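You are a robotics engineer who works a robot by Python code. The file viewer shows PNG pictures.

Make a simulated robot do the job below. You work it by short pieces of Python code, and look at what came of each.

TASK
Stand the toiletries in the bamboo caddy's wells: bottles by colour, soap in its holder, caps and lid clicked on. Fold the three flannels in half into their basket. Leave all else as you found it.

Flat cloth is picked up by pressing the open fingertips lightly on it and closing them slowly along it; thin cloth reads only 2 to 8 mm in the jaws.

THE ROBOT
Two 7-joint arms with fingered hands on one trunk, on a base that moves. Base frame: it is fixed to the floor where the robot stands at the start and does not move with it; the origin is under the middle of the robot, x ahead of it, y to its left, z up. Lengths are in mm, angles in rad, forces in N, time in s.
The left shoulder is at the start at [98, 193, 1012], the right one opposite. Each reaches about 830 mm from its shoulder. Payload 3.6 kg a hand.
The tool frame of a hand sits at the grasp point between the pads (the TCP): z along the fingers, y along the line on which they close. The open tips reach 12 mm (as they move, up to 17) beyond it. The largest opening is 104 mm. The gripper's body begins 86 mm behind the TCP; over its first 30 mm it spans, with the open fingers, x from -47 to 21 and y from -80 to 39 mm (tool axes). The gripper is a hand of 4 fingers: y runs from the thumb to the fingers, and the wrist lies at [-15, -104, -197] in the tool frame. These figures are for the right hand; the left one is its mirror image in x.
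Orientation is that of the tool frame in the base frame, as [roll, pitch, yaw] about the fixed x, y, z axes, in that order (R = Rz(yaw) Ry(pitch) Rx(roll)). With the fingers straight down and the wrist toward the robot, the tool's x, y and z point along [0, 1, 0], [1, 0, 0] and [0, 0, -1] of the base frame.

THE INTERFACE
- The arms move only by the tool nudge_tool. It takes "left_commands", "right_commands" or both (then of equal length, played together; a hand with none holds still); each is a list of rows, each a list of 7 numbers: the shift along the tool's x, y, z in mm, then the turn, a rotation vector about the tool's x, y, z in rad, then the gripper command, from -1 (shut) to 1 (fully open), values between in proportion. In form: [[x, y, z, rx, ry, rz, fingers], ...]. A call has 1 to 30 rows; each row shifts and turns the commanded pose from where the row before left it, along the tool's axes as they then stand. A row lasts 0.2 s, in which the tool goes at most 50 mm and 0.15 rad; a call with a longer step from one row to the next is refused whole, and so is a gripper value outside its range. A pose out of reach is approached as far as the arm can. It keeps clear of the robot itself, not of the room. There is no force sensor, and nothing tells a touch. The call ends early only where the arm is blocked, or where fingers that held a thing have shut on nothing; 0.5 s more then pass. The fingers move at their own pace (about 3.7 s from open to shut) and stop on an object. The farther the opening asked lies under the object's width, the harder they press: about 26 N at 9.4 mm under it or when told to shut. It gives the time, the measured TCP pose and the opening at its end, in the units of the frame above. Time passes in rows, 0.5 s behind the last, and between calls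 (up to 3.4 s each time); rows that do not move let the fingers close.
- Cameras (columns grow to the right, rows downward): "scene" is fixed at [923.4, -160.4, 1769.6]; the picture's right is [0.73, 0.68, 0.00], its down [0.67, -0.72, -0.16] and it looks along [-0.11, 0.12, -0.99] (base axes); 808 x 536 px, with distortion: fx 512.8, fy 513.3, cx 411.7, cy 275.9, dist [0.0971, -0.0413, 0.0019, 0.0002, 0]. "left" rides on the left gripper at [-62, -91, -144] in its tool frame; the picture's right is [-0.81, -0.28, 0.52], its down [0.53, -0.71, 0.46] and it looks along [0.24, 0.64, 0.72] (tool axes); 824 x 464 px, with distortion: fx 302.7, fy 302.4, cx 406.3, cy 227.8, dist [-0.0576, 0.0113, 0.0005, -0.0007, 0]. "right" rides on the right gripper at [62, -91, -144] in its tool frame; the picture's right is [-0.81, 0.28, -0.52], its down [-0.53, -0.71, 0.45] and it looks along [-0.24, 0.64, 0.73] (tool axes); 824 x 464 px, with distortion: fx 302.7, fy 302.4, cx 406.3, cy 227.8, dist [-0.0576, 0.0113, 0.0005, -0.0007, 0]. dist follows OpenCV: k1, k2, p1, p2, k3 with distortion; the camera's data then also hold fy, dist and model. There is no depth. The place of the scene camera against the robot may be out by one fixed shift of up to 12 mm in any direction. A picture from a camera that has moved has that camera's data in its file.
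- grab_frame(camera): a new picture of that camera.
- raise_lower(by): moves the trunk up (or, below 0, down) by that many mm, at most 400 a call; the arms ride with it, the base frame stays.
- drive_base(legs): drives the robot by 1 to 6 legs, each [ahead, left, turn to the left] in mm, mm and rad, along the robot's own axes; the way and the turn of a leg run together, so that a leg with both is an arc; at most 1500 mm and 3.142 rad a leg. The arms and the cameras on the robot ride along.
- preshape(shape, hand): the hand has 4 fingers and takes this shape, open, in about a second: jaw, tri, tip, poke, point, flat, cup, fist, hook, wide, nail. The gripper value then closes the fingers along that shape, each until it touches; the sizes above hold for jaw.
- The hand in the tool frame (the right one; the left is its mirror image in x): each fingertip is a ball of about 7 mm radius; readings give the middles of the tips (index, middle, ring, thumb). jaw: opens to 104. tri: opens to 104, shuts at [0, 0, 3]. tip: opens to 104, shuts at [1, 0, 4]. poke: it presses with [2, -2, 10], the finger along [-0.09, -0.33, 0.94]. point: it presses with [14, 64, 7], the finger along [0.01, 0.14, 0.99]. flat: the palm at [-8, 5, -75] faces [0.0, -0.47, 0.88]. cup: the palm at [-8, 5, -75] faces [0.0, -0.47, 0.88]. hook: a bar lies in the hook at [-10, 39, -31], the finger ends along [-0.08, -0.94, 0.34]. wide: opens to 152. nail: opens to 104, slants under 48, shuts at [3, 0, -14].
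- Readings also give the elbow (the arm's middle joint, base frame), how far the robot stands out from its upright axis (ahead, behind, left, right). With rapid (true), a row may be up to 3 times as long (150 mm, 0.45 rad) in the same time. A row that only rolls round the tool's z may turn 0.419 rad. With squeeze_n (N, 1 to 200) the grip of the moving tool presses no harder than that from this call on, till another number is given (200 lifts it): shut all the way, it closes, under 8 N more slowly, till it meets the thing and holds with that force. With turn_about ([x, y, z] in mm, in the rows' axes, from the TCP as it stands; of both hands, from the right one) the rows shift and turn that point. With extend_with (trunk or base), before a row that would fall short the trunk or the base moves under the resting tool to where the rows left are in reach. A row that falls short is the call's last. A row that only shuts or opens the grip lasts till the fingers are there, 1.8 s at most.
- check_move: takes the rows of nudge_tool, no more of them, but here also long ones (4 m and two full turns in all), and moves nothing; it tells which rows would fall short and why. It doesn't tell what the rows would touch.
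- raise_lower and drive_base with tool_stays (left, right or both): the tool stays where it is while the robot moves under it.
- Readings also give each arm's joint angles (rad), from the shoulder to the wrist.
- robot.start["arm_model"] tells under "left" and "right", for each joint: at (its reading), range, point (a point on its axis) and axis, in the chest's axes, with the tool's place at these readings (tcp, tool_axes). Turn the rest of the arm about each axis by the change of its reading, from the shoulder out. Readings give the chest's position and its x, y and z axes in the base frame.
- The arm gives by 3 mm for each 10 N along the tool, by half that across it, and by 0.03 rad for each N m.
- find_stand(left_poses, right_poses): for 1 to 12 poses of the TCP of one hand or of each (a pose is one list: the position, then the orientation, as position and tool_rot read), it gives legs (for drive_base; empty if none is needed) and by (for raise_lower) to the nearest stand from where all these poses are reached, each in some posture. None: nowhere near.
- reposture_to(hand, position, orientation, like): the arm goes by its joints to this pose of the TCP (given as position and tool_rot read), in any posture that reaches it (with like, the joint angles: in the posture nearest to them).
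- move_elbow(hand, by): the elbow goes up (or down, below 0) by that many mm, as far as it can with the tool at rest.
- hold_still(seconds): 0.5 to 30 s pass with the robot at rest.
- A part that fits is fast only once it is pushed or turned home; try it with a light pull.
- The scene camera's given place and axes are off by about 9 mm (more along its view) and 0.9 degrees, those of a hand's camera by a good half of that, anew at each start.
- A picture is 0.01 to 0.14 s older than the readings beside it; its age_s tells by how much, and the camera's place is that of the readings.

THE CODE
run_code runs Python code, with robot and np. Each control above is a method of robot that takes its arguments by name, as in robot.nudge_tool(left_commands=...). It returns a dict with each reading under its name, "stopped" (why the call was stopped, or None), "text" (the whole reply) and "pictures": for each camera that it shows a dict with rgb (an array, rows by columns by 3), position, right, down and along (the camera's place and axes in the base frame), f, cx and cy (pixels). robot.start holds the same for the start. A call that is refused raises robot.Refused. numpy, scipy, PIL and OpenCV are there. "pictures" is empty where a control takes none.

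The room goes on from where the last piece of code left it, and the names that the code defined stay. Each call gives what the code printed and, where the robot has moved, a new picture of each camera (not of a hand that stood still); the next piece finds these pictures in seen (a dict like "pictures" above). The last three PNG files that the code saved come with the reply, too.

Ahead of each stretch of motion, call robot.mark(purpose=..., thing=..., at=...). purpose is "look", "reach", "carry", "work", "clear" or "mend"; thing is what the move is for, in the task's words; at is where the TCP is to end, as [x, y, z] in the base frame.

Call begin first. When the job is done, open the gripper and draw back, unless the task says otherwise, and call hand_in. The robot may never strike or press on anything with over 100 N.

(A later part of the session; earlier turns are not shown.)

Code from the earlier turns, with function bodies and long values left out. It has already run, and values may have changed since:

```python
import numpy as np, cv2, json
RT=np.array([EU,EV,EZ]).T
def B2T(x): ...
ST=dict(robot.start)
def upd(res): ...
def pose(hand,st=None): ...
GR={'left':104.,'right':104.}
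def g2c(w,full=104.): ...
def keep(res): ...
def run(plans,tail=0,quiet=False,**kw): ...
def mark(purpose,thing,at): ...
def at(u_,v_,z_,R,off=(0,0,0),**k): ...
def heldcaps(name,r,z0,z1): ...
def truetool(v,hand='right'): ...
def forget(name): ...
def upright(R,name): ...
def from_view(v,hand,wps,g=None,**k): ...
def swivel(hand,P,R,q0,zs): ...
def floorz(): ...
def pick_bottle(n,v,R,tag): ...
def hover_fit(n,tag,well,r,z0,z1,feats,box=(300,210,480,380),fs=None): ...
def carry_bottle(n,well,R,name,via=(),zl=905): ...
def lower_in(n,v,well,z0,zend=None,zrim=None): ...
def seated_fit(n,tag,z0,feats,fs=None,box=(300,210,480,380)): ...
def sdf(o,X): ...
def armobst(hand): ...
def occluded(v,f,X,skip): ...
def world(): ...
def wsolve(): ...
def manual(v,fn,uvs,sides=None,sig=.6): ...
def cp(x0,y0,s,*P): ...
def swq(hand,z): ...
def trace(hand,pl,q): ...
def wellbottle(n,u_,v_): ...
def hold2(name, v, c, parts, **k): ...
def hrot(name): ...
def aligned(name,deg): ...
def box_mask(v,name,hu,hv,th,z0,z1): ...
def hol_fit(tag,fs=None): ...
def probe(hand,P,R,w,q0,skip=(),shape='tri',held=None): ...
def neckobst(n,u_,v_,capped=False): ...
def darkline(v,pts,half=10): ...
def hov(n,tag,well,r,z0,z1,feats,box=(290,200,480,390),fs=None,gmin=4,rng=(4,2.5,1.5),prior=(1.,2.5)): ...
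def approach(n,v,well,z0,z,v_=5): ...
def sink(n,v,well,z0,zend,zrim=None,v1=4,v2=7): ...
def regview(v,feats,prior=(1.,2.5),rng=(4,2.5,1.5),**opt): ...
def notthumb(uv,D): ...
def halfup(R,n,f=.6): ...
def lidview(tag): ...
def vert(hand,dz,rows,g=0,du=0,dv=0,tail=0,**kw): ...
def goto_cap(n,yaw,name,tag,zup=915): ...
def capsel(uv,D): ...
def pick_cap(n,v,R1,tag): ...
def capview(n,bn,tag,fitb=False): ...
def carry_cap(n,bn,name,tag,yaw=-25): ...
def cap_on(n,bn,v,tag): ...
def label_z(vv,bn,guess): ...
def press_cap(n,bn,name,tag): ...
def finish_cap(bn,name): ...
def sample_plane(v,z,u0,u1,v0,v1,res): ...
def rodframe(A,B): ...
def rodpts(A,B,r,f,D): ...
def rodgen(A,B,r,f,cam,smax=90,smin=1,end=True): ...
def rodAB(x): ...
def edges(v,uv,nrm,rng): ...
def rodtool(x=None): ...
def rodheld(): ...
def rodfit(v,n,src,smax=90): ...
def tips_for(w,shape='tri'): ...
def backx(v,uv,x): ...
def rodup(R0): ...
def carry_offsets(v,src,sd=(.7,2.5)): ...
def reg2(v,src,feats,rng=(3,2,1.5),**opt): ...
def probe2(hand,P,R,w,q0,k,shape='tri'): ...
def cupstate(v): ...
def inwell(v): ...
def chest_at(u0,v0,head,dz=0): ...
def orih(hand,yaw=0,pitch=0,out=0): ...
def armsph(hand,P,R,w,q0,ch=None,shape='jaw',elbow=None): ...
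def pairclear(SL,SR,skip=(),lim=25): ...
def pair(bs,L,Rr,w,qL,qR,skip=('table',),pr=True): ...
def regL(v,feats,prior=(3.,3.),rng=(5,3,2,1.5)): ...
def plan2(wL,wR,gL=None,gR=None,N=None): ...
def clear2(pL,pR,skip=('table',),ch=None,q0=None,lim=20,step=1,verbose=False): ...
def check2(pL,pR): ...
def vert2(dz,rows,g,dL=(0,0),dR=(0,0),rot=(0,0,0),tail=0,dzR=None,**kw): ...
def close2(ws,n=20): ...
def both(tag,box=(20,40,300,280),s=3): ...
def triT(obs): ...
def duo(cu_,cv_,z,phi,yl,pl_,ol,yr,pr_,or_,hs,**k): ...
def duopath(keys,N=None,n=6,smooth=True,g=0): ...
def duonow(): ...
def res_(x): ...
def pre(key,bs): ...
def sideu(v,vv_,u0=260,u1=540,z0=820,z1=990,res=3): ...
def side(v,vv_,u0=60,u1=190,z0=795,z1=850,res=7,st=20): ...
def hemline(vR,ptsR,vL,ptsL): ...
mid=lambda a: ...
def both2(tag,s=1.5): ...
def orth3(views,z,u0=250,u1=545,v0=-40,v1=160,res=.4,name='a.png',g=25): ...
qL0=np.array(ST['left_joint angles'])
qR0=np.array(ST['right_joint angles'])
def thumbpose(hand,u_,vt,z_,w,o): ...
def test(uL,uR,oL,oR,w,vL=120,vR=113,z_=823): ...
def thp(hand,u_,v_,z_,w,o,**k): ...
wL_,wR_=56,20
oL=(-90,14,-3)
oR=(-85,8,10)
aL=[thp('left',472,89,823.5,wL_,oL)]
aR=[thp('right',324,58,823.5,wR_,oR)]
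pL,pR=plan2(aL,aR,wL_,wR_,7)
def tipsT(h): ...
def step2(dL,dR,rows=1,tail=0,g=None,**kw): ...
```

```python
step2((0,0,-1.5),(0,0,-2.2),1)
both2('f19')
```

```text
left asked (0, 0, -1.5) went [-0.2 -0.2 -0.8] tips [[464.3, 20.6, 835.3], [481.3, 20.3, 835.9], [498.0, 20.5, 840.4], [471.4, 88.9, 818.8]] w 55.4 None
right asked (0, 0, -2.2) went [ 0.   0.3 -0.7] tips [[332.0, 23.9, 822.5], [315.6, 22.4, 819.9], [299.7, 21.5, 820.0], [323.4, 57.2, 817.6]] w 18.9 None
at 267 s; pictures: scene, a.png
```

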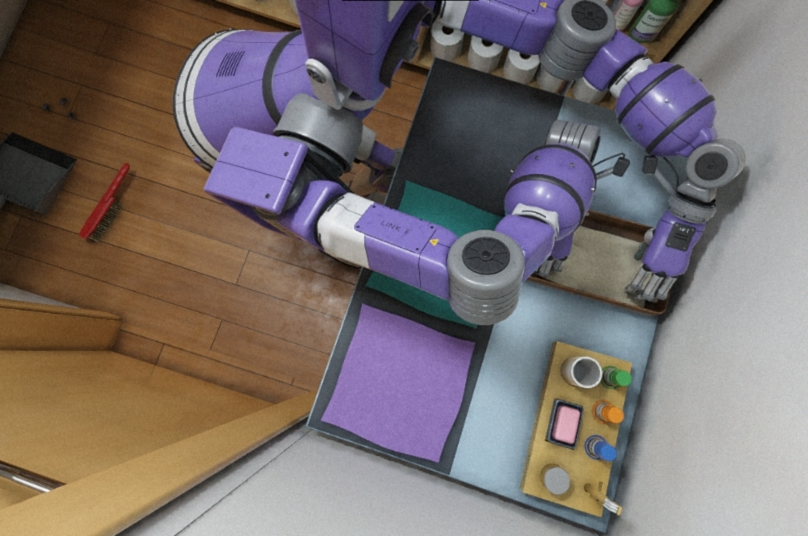

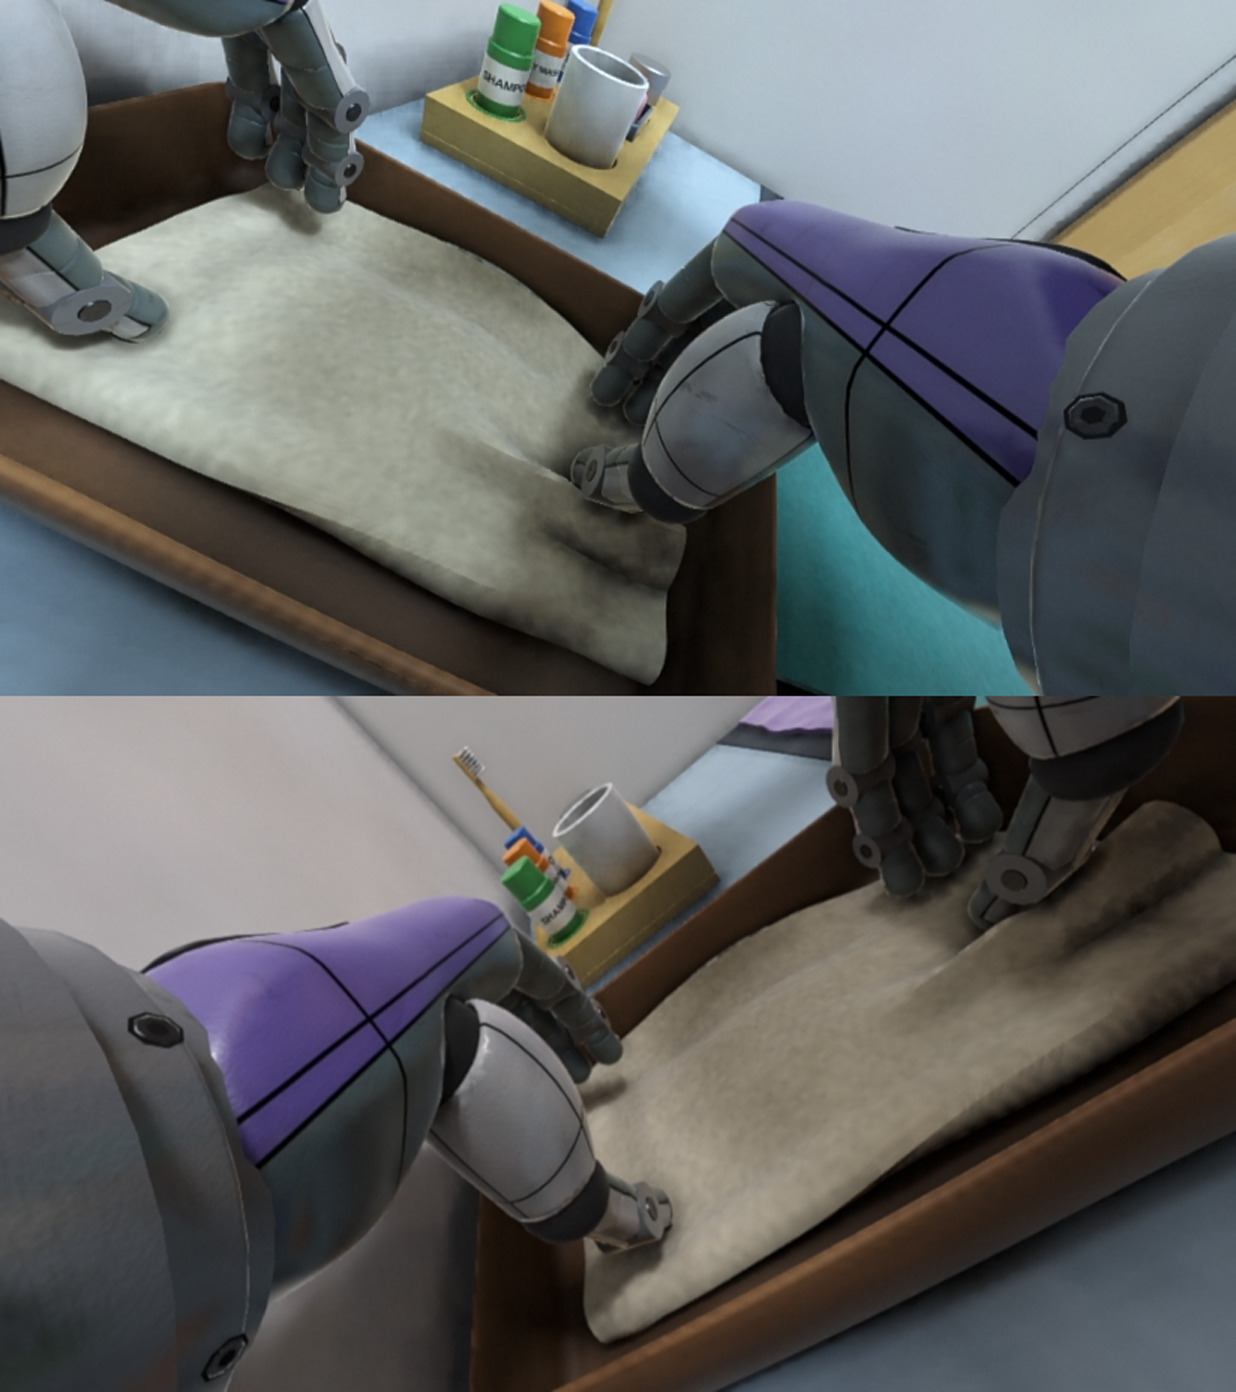

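```python
step2((0,10,0.3),(0,10,0.3),4)
both2('f20')
orth3(('R_f19','R_f20','L_f19','L_f20'),815,res=.5,name='b.png')
```

```text
left asked (0, 10, 0.3) went [ 0.4 10.   0.1] tips [[464.8, 30.6, 835.4], [481.8, 30.4, 836.0], [498.5, 30.5, 840.5], [471.8, 98.9, 818.9]] w 55.8 None
right asked (0, 10, 0.3) went [-0.4  9.4 -0.1] tips [[331.6, 33.4, 822.4], [315.2, 31.8, 819.8], [299.3, 31.0, 820.0], [323.0, 66.6, 817.4]] w 19.0 None
at 268 s; pictures: scene, right, left, a.png, b.png
```

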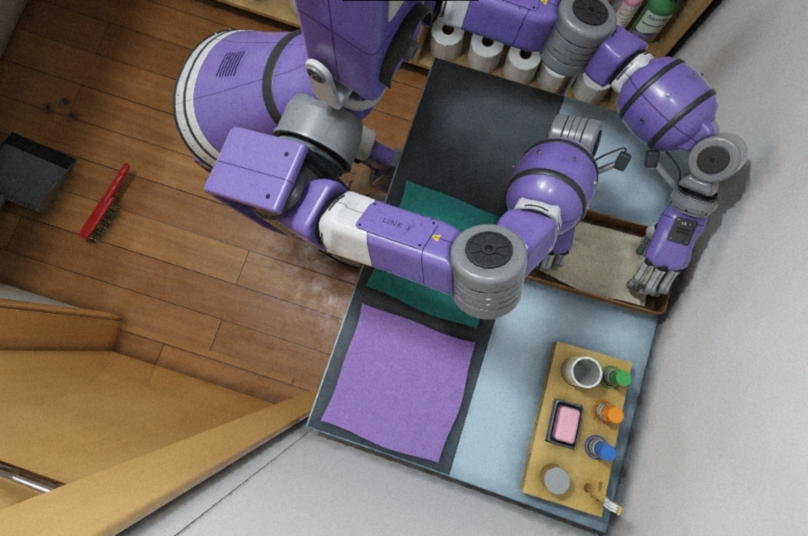

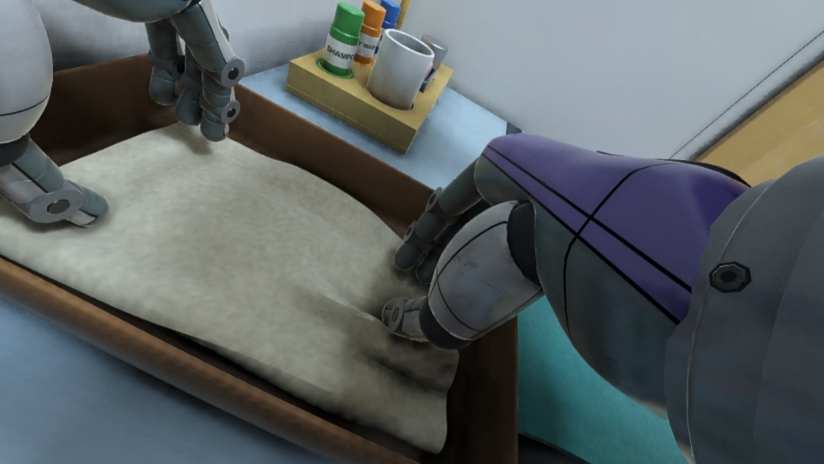

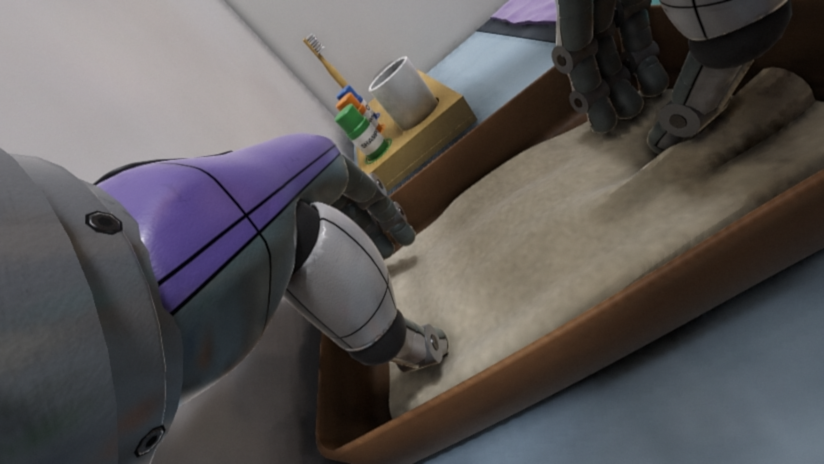

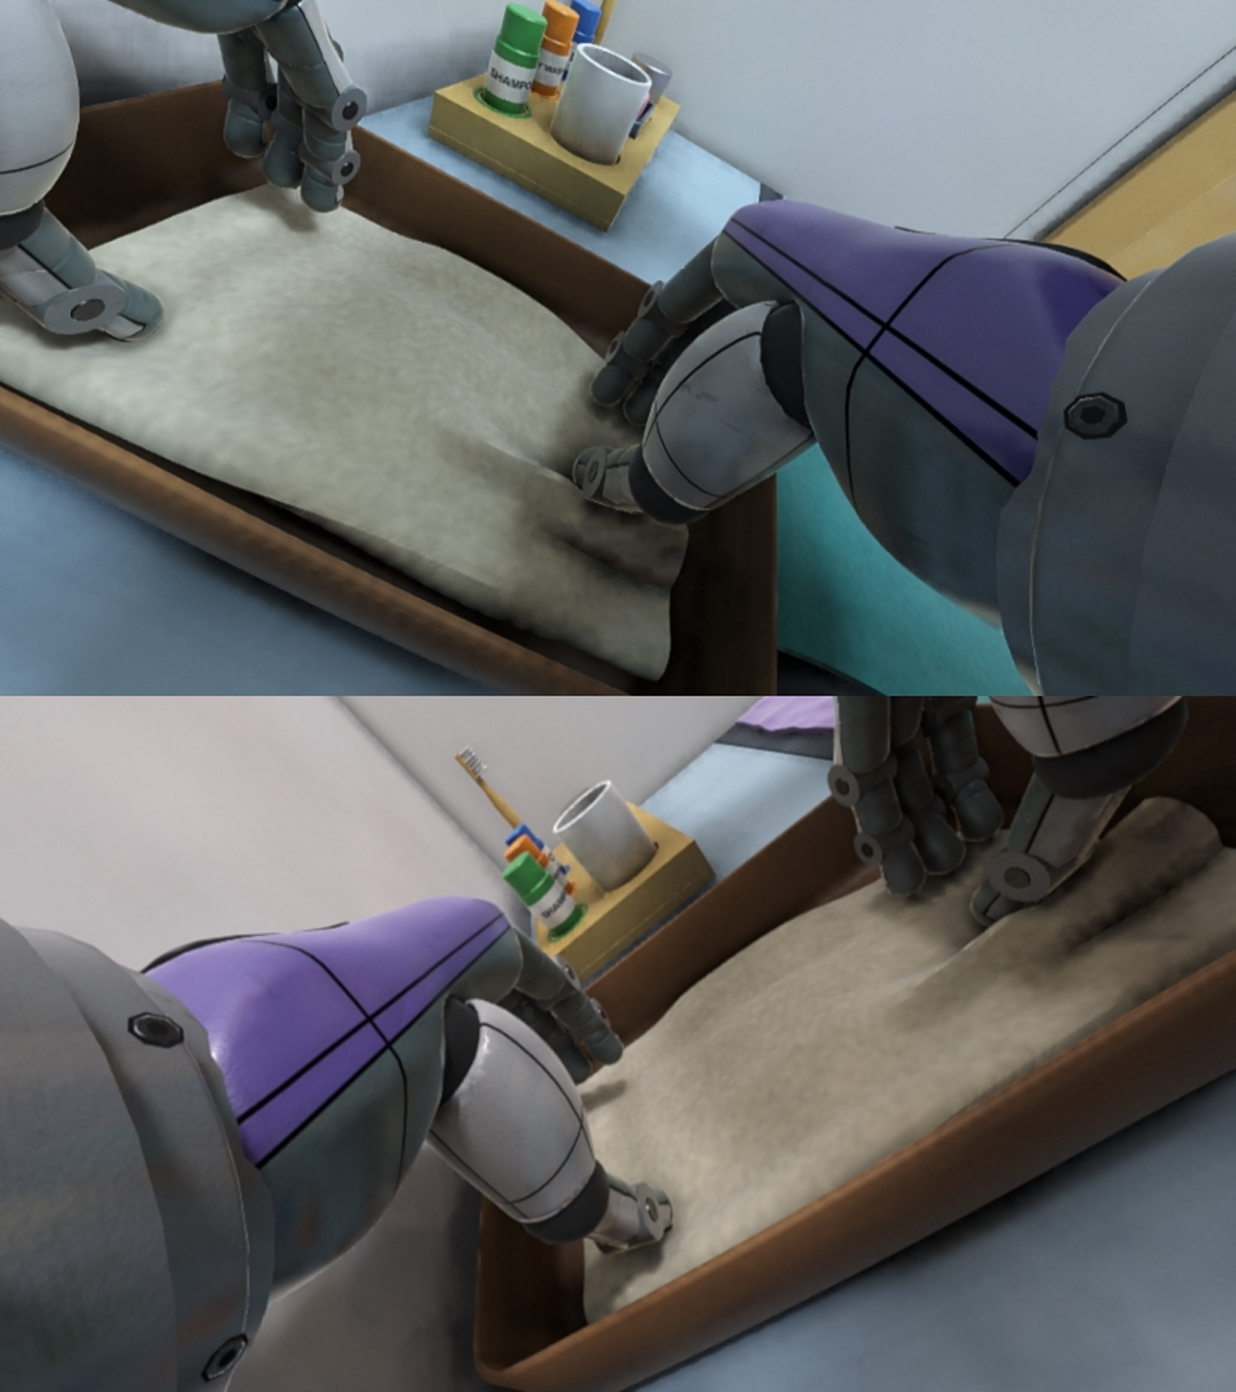

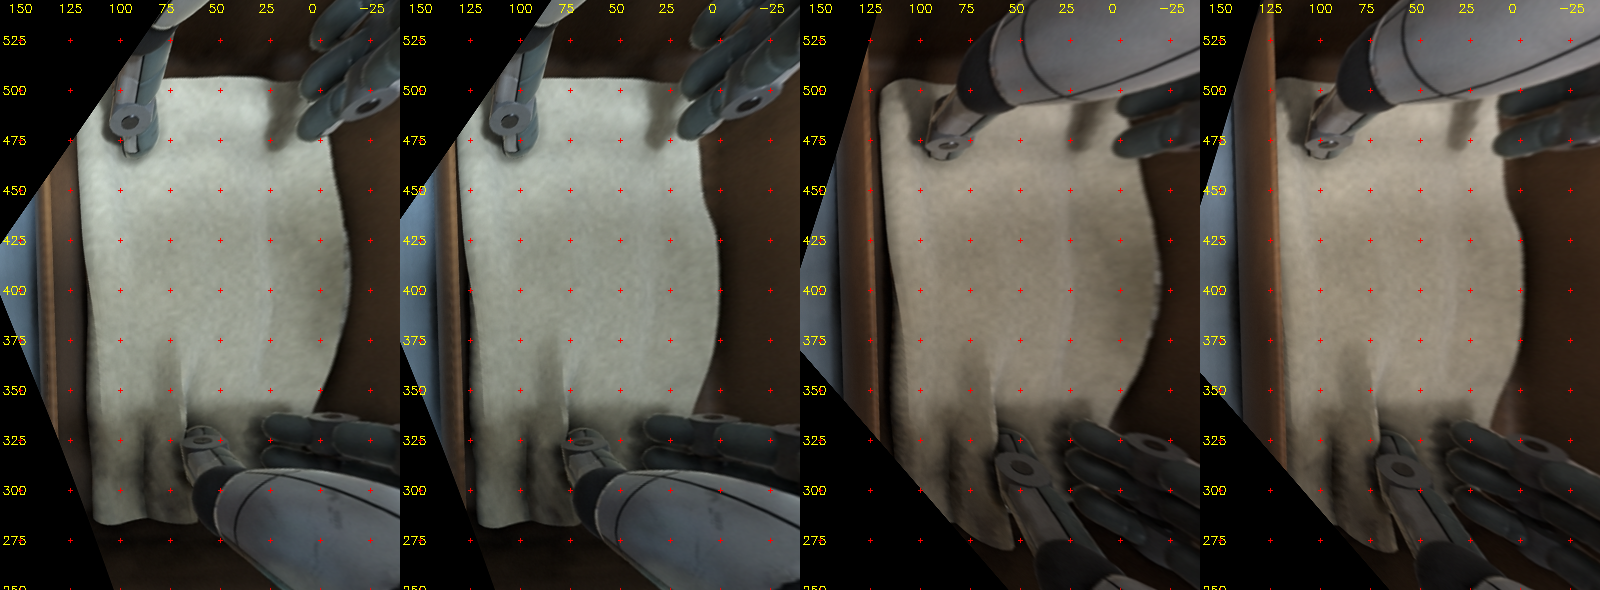

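```python
wS=66
aL=[thp('left',472,96,832,wL_,oL),thp('left',470,80,846,wS,oL),thp('left',468,42,848,wS,oL),thp('left',466,16,836,wS,oL),thp('left',466,13,826,wS,oL)]
aR=[thp('right',324,66,835,30,oR),thp('right',324,66,852,50,oR),thp('right',324,40,855,wS,oR),thp('right',324,20,840,wS,oR),thp('right',324,18,826,wS,oR)]
pL,pR=plan2(aL,aR,wS,wS,12)
clear2(pL,pR,verbose=True);print(pR[2],pL[2])
for vL_,vR_ in((13,18),(38,42),(50,54)):
    a=thp('left',466,vL_,815.5,wS,oL);b_=thp('right',324,vR_,815.5,wS,oR)
    SL,qL,eL,EL=armsph('left',a['p'],a['R'],wS,qL0);SR,qR,eR,ER=armsph('right',b_['p'],b_['R'],wS,qR0);print('  ',pairclear(SL,SR,('table',),20),qR[5].round(2),EL.round())
orth3(('R_f20','L_f20','S_f20'),810,u0=270,u1=520,v0=-25,v1=70,res=.25,name='b.png',g=10)
```

```text
0 [471.  65. 831.] [ 2.08  0.2  -1.28  0.79  2.04 -1.15 -1.13] [226. 356. 979.] | [324.  50. 823.] [ 2.56  0.14 -2.    1.73 -1.6   1.89 -0.18] [ 192.  -82. 1105.]
1 [471.  65. 834.] [ 2.09  0.2  -1.28  0.79  2.04 -1.15 -1.12] [226. 355. 981.] | [324.  49. 826.] [ 2.56  0.15 -2.    1.73 -1.6   1.9  -0.18] [ 192.  -83. 1107.]
2 [471.  63. 839.] [ 2.1   0.2  -1.28  0.79  2.04 -1.15 -1.11] [226. 354. 984.] | [325.  48. 831.] [ 2.57  0.15 -2.    1.73 -1.59  1.9  -0.19] [ 190.  -85. 1110.]
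3 [471.  59. 846.] [ 2.11  0.19 -1.28  0.78  2.04 -1.16 -1.1 ] [227. 351. 988.] | [325.  45. 838.] [ 2.59  0.16 -1.99  1.74 -1.58  1.91 -0.2 ] [ 189.  -88. 1114.]
4 [470.  50. 852.] [ 2.12  0.17 -1.28  0.77  2.04 -1.16 -1.09] [227. 344. 992.] | [325.  41. 847.] [ 2.61  0.18 -1.98  1.75 -1.58  1.92 -0.21] [ 186.  -93. 1120.]
5 [469.  38. 858.] [ 2.14  0.13 -1.28  0.74  2.03 -1.16 -1.08] [228. 334. 996.] | [325.  33. 857.] [ 2.63  0.21 -1.98  1.76 -1.57  1.93 -0.23] [ 182. -101. 1126.]
6 [468.  22. 859.] [ 2.15  0.09 -1.28  0.7   2.03 -1.15 -1.08] [227. 319. 999.] | [326.  18. 861.] [ 2.64  0.25 -1.99  1.79 -1.58  1.92 -0.25] [ 178. -115. 1129.]
7 [467.   6. 859.] [ 2.15  0.04 -1.29  0.64  2.03 -1.14 -1.08] [ 226.  303. 1001.] | [326.   3. 861.] [ 2.65  0.29 -2.    1.82 -1.6   1.91 -0.26] [ 174. -128. 1130.]
8 [467.  -6. 856.] [ 2.15 -0.01 -1.29  0.59  2.03 -1.14 -1.1 ] [ 224.  289. 1001.] | [326.  -9. 856.] [ 2.65  0.33 -2.02  1.84 -1.62  1.9  -0.27] [ 172. -138. 1128.]
9 [466. -16. 851.] [ 2.15 -0.05 -1.29  0.55  2.03 -1.13 -1.11] [ 222.  278. 1001.] | [326. -17. 849.] [ 2.64  0.35 -2.03  1.86 -1.64  1.89 -0.26] [ 171. -144. 1125.]
10 [465. -23. 846.] [ 2.15 -0.07 -1.29  0.51  2.03 -1.13 -1.13] [221. 270. 999.] | [326. -20. 842.] [ 2.63  0.35 -2.04  1.87 -1.65  1.88 -0.26] [ 172. -146. 1122.]
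11 [465. -25. 841.] [ 2.14 -0.08 -1.29  0.5   2.03 -1.13 -1.14] [220. 267. 997.] | [326. -21. 837.] [ 2.62  0.35 -2.05  1.87 -1.66  1.87 -0.25] [ 173. -146. 1119.]
12 [465. -25. 838.] [ 2.14 -0.09 -1.29  0.49  2.03 -1.12 -1.14] [219. 265. 996.] | [326. -21. 834.] [ 2.62  0.35 -2.05  1.87 -1.67  1.87 -0.25] [ 173. -146. 1117.]
rows 12 clear {'LR': (-8.5, 12), 'Lback': (14.1, 0), 'RbN': (14.2, 0), 'LbF': (18.3, 0), 'LbL': (16.2, 0), 'RbR': (3.1, 4), 'LbR': (9.7, 12)} ikerr [0. 0.] 
  qL [ 2.14 -0.09 -1.29  0.49  2.03 -1.12 -1.14] [219. 265. 996.] qR [ 2.62  0.35 -2.05  1.87 -1.67  1.87 -0.25] [ 173. -146. 1117.]
[66. 66. 66. 66. 66. 66. 66. 66. 66. 66. 66. 66. 66.] [66. 66. 66. 66. 66. 66. 66. 66. 66. 66. 66. 66. 66.]
   {'LR': (-8.9, 72, 55), 'LbR': 9.4, 'RbR': 16.8} 1.86 [219. 265. 992.]
   {'LR': (-3.9, 62, 18), 'LbR': 18.5, 'RbR': 11.5} 1.88 [225. 299. 986.]
   {'LR': (-3.5, 62, 18), 'RbN': 19.7, 'LbR': 6.8, 'RbR': 0.1} 1.88 [226. 313. 985.]
at 268 s; pictures: b.png
```

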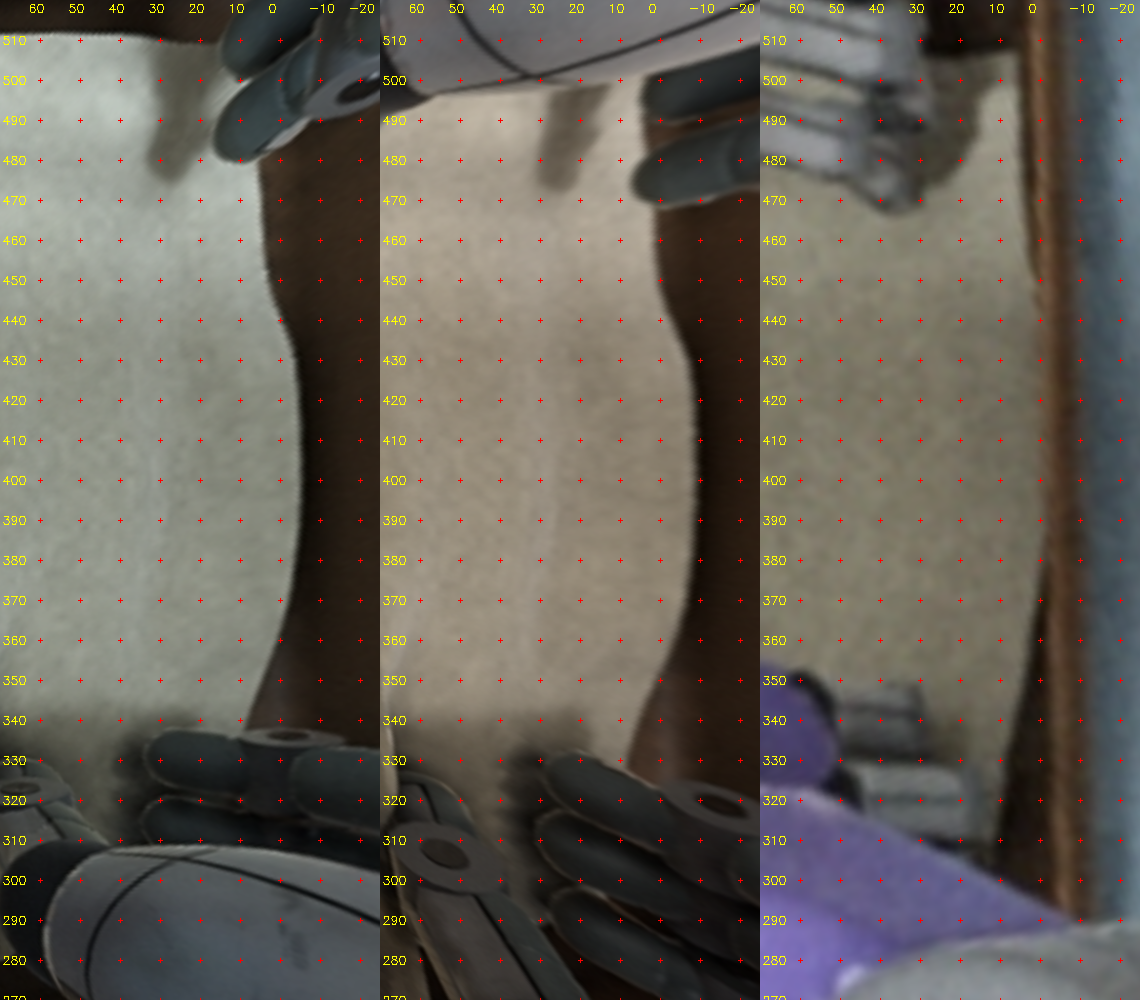

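```python
def fip(hand,u_,v_,z_,w,o,**k): return at(u_,v_,z_,orih(hand,*o),(-11 if hand=='right' else 11,(w/2+7.3),4),**k)
oL2=(-86,18,-3);oR2=(-87,-5,9);wS=66;wR2=16
aL=[thp('left',472,97,834,wL_,oL),thp('left',470,78,845,wS,(-89,15,-3)),thp('left',468,42,845,wS,(-87,17,-3)),thp('left',467,15,834,wS,oL2),thp('left',467,12,824,wS,oL2)]
aR=[fip('right',316,31,828,19,oR),fip('right',320,22,829,wR2,(-86,0,9.5)),fip('right',320,18,822,wR2,oR2)]
pL,pR=plan2(aL,aR,wS,wR2,11)
clear2(pL,pR,verbose=False)
for i in range(len(pL[0])): print(B2T(pL[0][i]+np.array(tips_for(wS,'jaw'))[[1,3]]*[-1,1,1]@pL[1][i].T).round().tolist(),B2T(pR[0][i]+np.array(tips_for(wR2,'jaw'))[[1,3]]@pR[1][i].T).round().tolist())
for vL_,vR_ in((12,18),(38,42),(50,54)):
    a=thp('left',467,vL_,815.5,wS,oL2);b_=fip('right',320,vR_,815.5,wR2,oR2)
    SL,qL,eL,EL=armsph('left',a['p'],a['R'],wS,qL0);SR,qR,eR,ER=armsph('right',b_['p'],b_['R'],wR2,qR0);print('  ',pairclear(SL,SR,('table',),20),qR[5].round(2),EL.round(),qL)
```

```text
rows 11 clear {'LR': (-18.7, 9), 'Lback': (14.1, 0), 'RbN': (13.2, 0), 'LbF': (18.3, 0), 'LbL': (16.2, 0), 'RbR': (-2.6, 11), 'LbR': (9.9, 11)} ikerr [0. 0.] 
  qL [ 2.09  0.01 -1.28  0.67  2.02 -1.   -1.05] [224. 295. 982.] qR [ 2.57  0.34 -1.94  1.81 -1.6   1.76 -0.25] [ 178. -143. 1108.]
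[[482.0, 25.0, 837.0], [472.0, 104.0, 818.0]] [[315.0, 34.0, 819.0], [324.0, 65.0, 818.0]]
[[482.0, 25.0, 841.0], [472.0, 103.0, 822.0]] [[315.0, 33.0, 822.0], [324.0, 65.0, 821.0]]
[[482.0, 24.0, 847.0], [472.0, 102.0, 828.0]] [[316.0, 32.0, 826.0], [325.0, 64.0, 825.0]]
[[482.0, 18.0, 854.0], [472.0, 97.0, 836.0]] [[317.0, 31.0, 828.0], [325.0, 62.0, 827.0]]
[[482.0, 7.0, 861.0], [471.0, 86.0, 841.0]] [[317.0, 29.0, 828.0], [326.0, 60.0, 829.0]]
[[481.0, -8.0, 866.0], [470.0, 70.0, 845.0]] [[318.0, 26.0, 828.0], [327.0, 58.0, 830.0]]
[[482.0, -25.0, 867.0], [469.0, 52.0, 845.0]] [[319.0, 23.0, 829.0], [328.0, 55.0, 831.0]]
[[482.0, -41.0, 865.0], [468.0, 36.0, 842.0]] [[320.0, 21.0, 827.0], [328.0, 53.0, 831.0]]
[[482.0, -52.0, 862.0], [467.0, 24.0, 838.0]] [[320.0, 20.0, 825.0], [329.0, 51.0, 830.0]]
[[482.0, -61.0, 857.0], [467.0, 16.0, 833.0]] [[320.0, 19.0, 824.0], [329.0, 50.0, 829.0]]
[[482.0, -63.0, 851.0], [467.0, 13.0, 827.0]] [[320.0, 18.0, 823.0], [329.0, 49.0, 828.0]]
[[482.0, -64.0, 848.0], [467.0, 12.0, 824.0]] [[320.0, 18.0, 822.0], [329.0, 49.0, 828.0]]
   {'LR': (-16.9, 62, 18), 'RbN': 15.7, 'LbR': 9.9, 'RbR': -7.1} 1.77 [224. 295. 980.] [ 2.09  0.01 -1.31  0.67  2.05 -0.99 -1.07]
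   {'LR': (-14.2, 62, 18), 'RbN': 16.5, 'LbR': 18.1, 'RbR': 12.3} 1.78 [226. 324. 976.] [ 2.08  0.1  -1.31  0.77  2.05 -0.99 -1.04]
   {'LR': (-14.1, 62, 18), 'RbN': 16.9, 'LbR': 6.7} 1.78 [226. 336. 975.] [ 2.07  0.14 -1.31  0.81  2.05 -0.99 -1.04]
at 268 s; pictures: none, as the robot has not moved
```

```python
wS=74
for oL2,oR2 in (((-85,21,-3),(-85,2,10)),((-86,19,-3),(-85,1,10))):
  aL=[thp('left',472,98,834,wL_,oL,g=58),thp('left',471,82,846,wS,(-89,15,-3),g=64),thp('left',470,45,846,wS,(-87,18,-3),g=wS),thp('left',470,16,834,wS,oL2),thp('left',470,12,823,wS,oL2)]
  aR=[thp('right',324,67,838,22,oR,g=22),thp('right',324,66,858,46,(-85,6,10),g=44),thp('right',324,42,860,wS,(-85,4,10),g=70),thp('right',324,20,842,wS,oR2,g=wS),thp('right',324,17,823,wS,oR2)]
  pL,pR=plan2(aL,aR,None,None,13)
  clear2(pL,pR,verbose=False);print(pR[2].round(),pL[2].round())
  for vL_,vR_ in((12,17),(38,42),(52,56)):
    a=thp('left',470,vL_,815.5,wS,oL2);b_=thp('right',324,vR_,815.5,wS,oR2)
    SL,qL,eL,EL=armsph('left',a['p'],a['R'],wS,qL0);SR,qR,eR,ER=armsph('right',b_['p'],b_['R'],wS,qR0);print('  ',pairclear(SL,SR,('table',),20),qR[5].round(2),EL.round(),qL)
for i in range(len(pL[0])): print(B2T(pL[0][i]+np.array(tips_for(pL[2][i],'jaw'))[[1,3]]*[-1,1,1]@pL[1][i].T).round().tolist(),B2T(pR[0][i]+np.array(tips_for(pR[2][i],'jaw'))[[1,3]]@pR[1][i].T).round().tolist())
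```

```text
rows 13 clear {'LR': (8.1, 4), 'Lback': (14.1, 0), 'RbN': (13.2, 0), 'LbF': (18.0, 1), 'LbL': (19.8, 0), 'RbR': (9.8, 6), 'LbR': (9.8, 13)} ikerr [0. 0.] 
  qL [ 2.07  0.02 -1.25  0.68  2.04 -0.97 -1.07] [224. 299. 976.] qR [ 2.61  0.44 -2.03  1.91 -1.69  1.8  -0.29] [ 165. -173. 1112.]
[20. 20. 21. 22. 28. 40. 52. 64. 71. 73. 74. 74. 74. 74.] [56. 56. 57. 58. 60. 63. 67. 71. 74. 74. 74. 74. 74. 74.]
   {'LR': (23.8, 62, 18), 'LbR': 9.8, 'RbR': 11.2} 1.79 [223. 299. 975.] [ 2.07  0.02 -1.29  0.68  2.07 -0.96 -1.09]
   {'LR': (24.6, 18, 18)} 1.81 [225. 327. 971.] [ 2.06  0.11 -1.29  0.78  2.07 -0.96 -1.07]
   {'LR': (24.6, 18, 18), 'LbR': 11.9, 'RbR': 6.4} 1.81 [225. 341. 969.] [ 2.05  0.15 -1.28  0.82  2.07 -0.96 -1.06]
rows 13 clear {'LR': (8.1, 4), 'Lback': (14.1, 0), 'RbN': (13.2, 0), 'LbF': (18.0, 1), 'LbL': (19.8, 0), 'RbR': (9.8, 6), 'LbR': (9.4, 13)} ikerr [0. 0.] 
  qL [ 2.09 -0.01 -1.26  0.62  2.03 -1.01 -1.08] [223. 288. 982.] qR [ 2.61  0.46 -2.02  1.91 -1.69  1.78 -0.29] [ 163. -176. 1111.]
[20. 20. 21. 22. 28. 40. 53. 65. 71. 73. 74. 74. 74. 74.] [56. 56. 57. 58. 60. 63. 67. 71. 74. 74. 74. 74. 74. 74.]
   {'LR': (20.6, 62, 18), 'LbR': 9.3, 'RbR': 10.6} 1.78 [223. 288. 980.] [ 2.09 -0.01 -1.3   0.62  2.07 -0.99 -1.1 ]
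   {'LR': (22.7, 62, 18)} 1.8 [225. 318. 976.] [ 2.07  0.08 -1.3   0.73  2.06 -0.99 -1.07]
   {'LR': (22.8, 62, 18), 'LbR': 12.2, 'RbR': 6.7} 1.8 [226. 332. 974.] [ 2.07  0.13 -1.3   0.78  2.06 -1.   -1.07]
[[482.0, 30.0, 836.0], [472.0, 99.0, 820.0]] [[315.0, 32.0, 819.0], [324.0, 67.0, 818.0]]
[[482.0, 30.0, 839.0], [472.0, 99.0, 822.0]] [[315.0, 31.0, 822.0], [324.0, 67.0, 821.0]]
[[482.0, 29.0, 844.0], [472.0, 99.0, 827.0]] [[315.0, 31.0, 828.0], [324.0, 67.0, 826.0]]
[[482.0, 26.0, 851.0], [472.0, 97.0, 834.0]] [[316.0, 30.0, 836.0], [324.0, 67.0, 834.0]]
[[482.0, 17.0, 857.0], [472.0, 90.0, 839.0]] [[316.0, 23.0, 846.0], [324.0, 66.0, 844.0]]
[[482.0, 6.0, 863.0], [471.0, 81.0, 845.0]] [[317.0, 9.0, 856.0], [324.0, 65.0, 854.0]]
[[483.0, -10.0, 868.0], [471.0, 68.0, 847.0]] [[318.0, -11.0, 862.0], [324.0, 57.0, 859.0]]
[[484.0, -28.0, 871.0], [470.0, 54.0, 846.0]] [[319.0, -34.0, 862.0], [324.0, 45.0, 859.0]]
[[484.0, -43.0, 870.0], [470.0, 41.0, 844.0]] [[320.0, -52.0, 856.0], [324.0, 34.0, 855.0]]
[[485.0, -55.0, 867.0], [470.0, 29.0, 840.0]] [[321.0, -63.0, 846.0], [324.0, 25.0, 847.0]]
[[485.0, -63.0, 864.0], [470.0, 20.0, 836.0]] [[321.0, -69.0, 837.0], [324.0, 20.0, 839.0]]
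[[485.0, -69.0, 858.0], [470.0, 15.0, 831.0]] [[321.0, -71.0, 830.0], [324.0, 18.0, 831.0]]
[[485.0, -70.0, 854.0], [470.0, 13.0, 826.0]] [[321.0, -72.0, 824.0], [324.0, 17.0, 826.0]]
[[485.0, -71.0, 851.0], [470.0, 12.0, 823.0]] [[321.0, -72.0, 821.0], [324.0, 17.0, 823.0]]
at 268 s; pictures: none, as the robot has not moved
```

```python
oL2,oR2=(-86,19,-3),(-85,1.5,10)
aL=[thp('left',472,98,834,wL_,oL,g=58),thp('left',471,82,846,wS,(-89,15,-3),g=64),thp('left',470,45,846,wS,(-87,18,-3),g=wS),thp('left',470,16,834,wS,oL2),thp('left',470,12,822,wS,oL2)]
aR=[thp('right',324,67,838,22,oR,g=22),thp('right',324,66,858,46,(-85,6,10),g=44),thp('right',324,42,860,wS,(-85,4,10),g=70),thp('right',324,20,842,wS,oR2,g=wS),thp('right',324,17,822,wS,oR2)]
pL,pR=plan2(aL,aR,None,None,13)
pR=(pR[0],pR[1],np.clip(20+5.5*(np.arange(14)-2),20,wS))
clear2(pL,pR)
mark('mend','cream flannel: push its overhanging hem in',pR[0][-1])
res=run({'left':pL,'right':pR});print(tipsT('left'),tipsT('right'))
both2('f21')
orth3(('R_f21','L_f21','S_f21'),812,res=.4,name='b.png')
```

```text
rows 13 clear {'LR': (8.0, 4), 'Lback': (14.1, 0), 'RbN': (13.2, 0), 'LbF': (18.0, 1), 'LbL': (19.8, 0), 'RbR': (10.2, 6), 'LbR': (9.3, 13)} ikerr [0. 0.] 
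  qL [ 2.09 -0.01 -1.26  0.62  2.03 -1.01 -1.08] [223. 288. 982.] qR [ 2.6   0.45 -2.03  1.91 -1.69  1.79 -0.29] [ 164. -174. 1111.]
left rows 13 err [-0.47  0.45 -0.45] [ 0.3  -0.13 -0.39]
right rows 13 err [-0.14 -0.15 -0.8 ] [-0.29 -0.22 -0.31]
t 271.0 stopped: None
left T [471.5 -28.5 838.6] w 73.4 elbowT [224. 287. 982.] q [2.094, -0.014, -1.272, 0.621, 2.037, -1.014, -1.087]
   tips [[-5.7, 43.9, 3.8], [10.6, 44.0, 4.8], [28.1, 44.4, -0.9], [0.3, -43.9, 3.2]]
right T [327.  -27.3 825.1] w 75.5 elbowT [ 163. -167. 1123.] q [2.655, 0.421, -2.087, 1.908, -1.656, 1.742, -0.272]
   tips [[6.4, 43.4, 4.5], [-10.6, 43.7, 4.0], [-27.6, 44.6, 0.1], [-0.5, -45.4, 2.6]]
   TEXT ["left joints allow a turn about the tool's z of: [0.0, -0.524]", "right joints allow a turn about the tool's z of: [3.84, -1.92]"]
[[467.9 -71.6 848.8]
 [484.2 -71.  848.7]
 [501.3 -68.5 855.2]
 [470.2  12.1 821.5]] [[337.5 -70.1 823.2]
 [320.7 -71.7 820.6]
 [303.4 -74.  821.5]
 [323.5  17.9 821. ]]
at 271 s; pictures: scene, right, left, a.png, b.png
```

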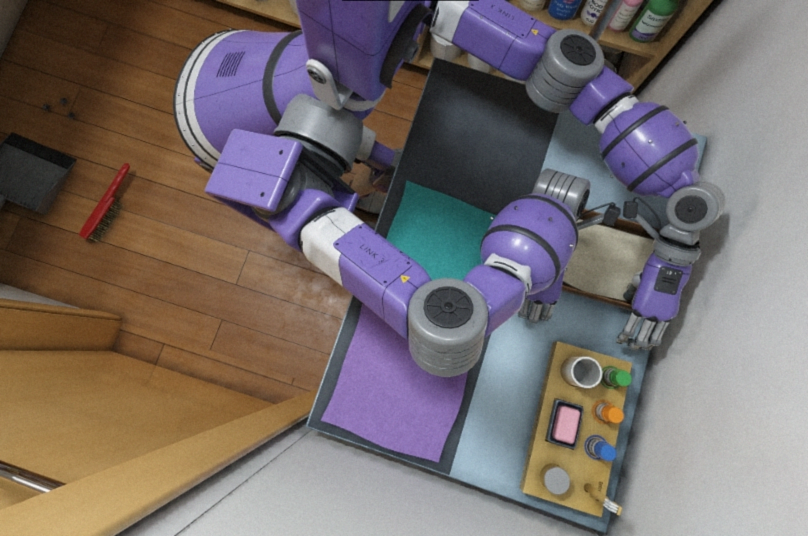

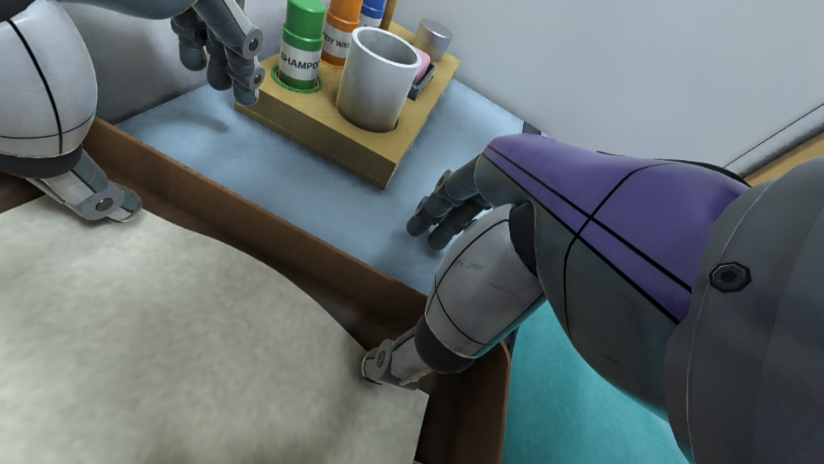

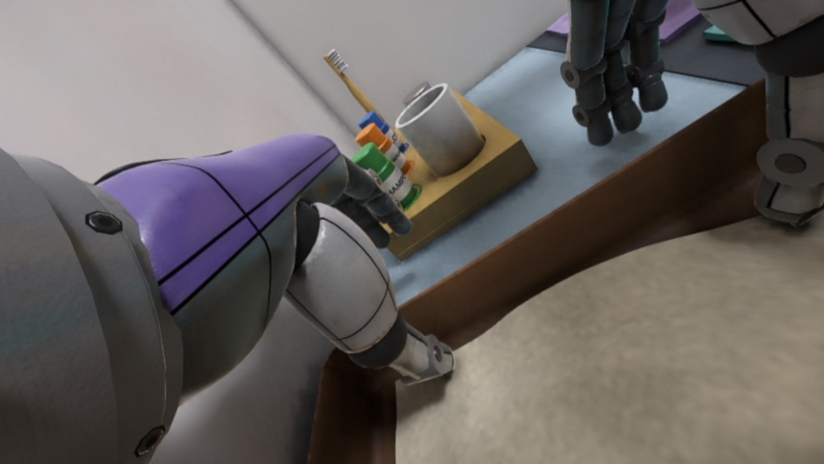

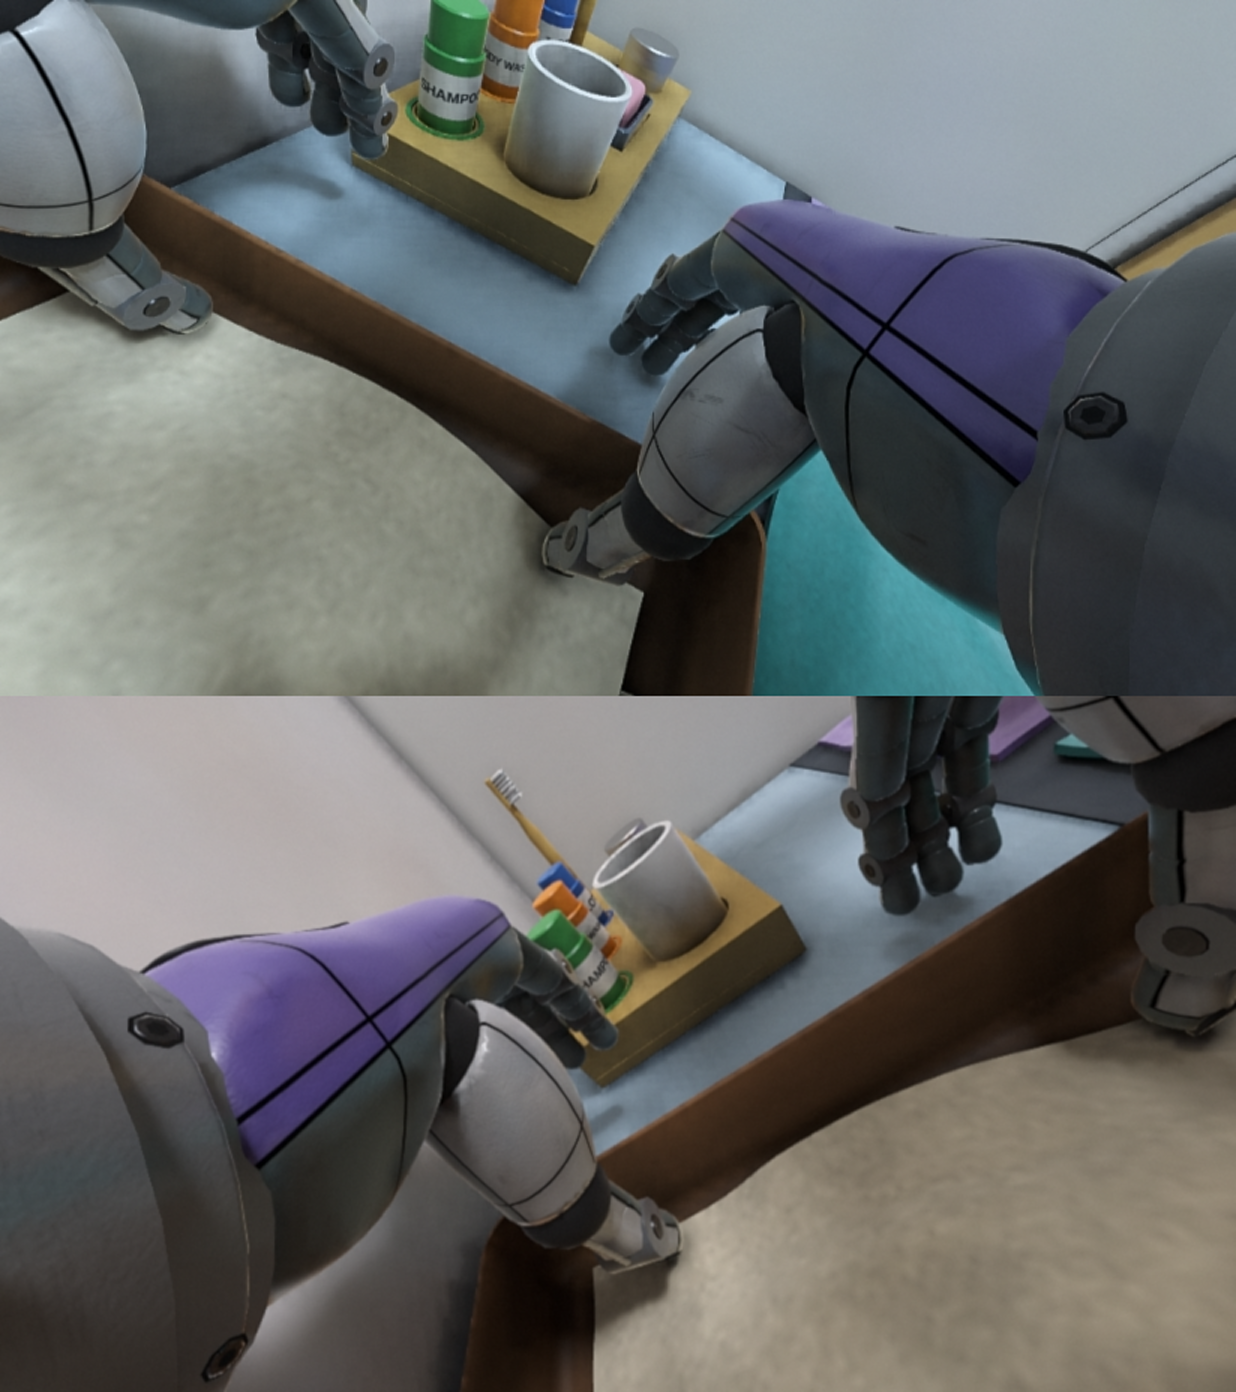

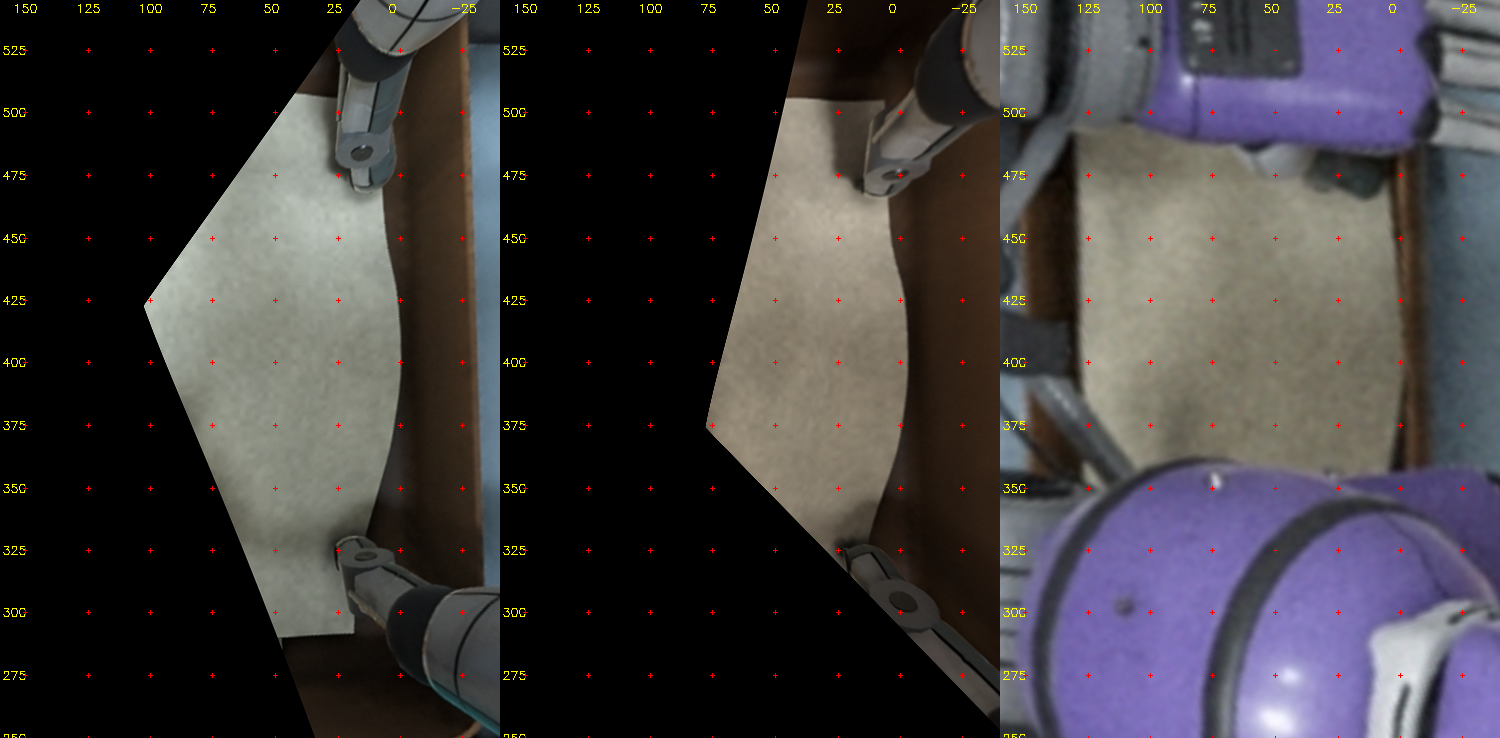

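```python
step2((0,0.5,-5.8),(0,2.5,-6.2),3)
```

```text
left asked (0, 0.5, -5.8) went [-0.   0.1 -5.8] tips [[467.9, -71.5, 842.9], [484.2, -70.9, 842.9], [501.2, -68.3, 849.4], [470.1, 12.2, 815.8]] w 73.4 None
right asked (0, 2.5, -6.2) went [-0.   2.5 -5.3] tips [[337.4, -67.5, 817.8], [320.7, -69.2, 815.3], [303.4, -71.4, 816.2], [323.5, 20.5, 815.8]] w 75.3 None
at 272 s; pictures: scene, right, left
```

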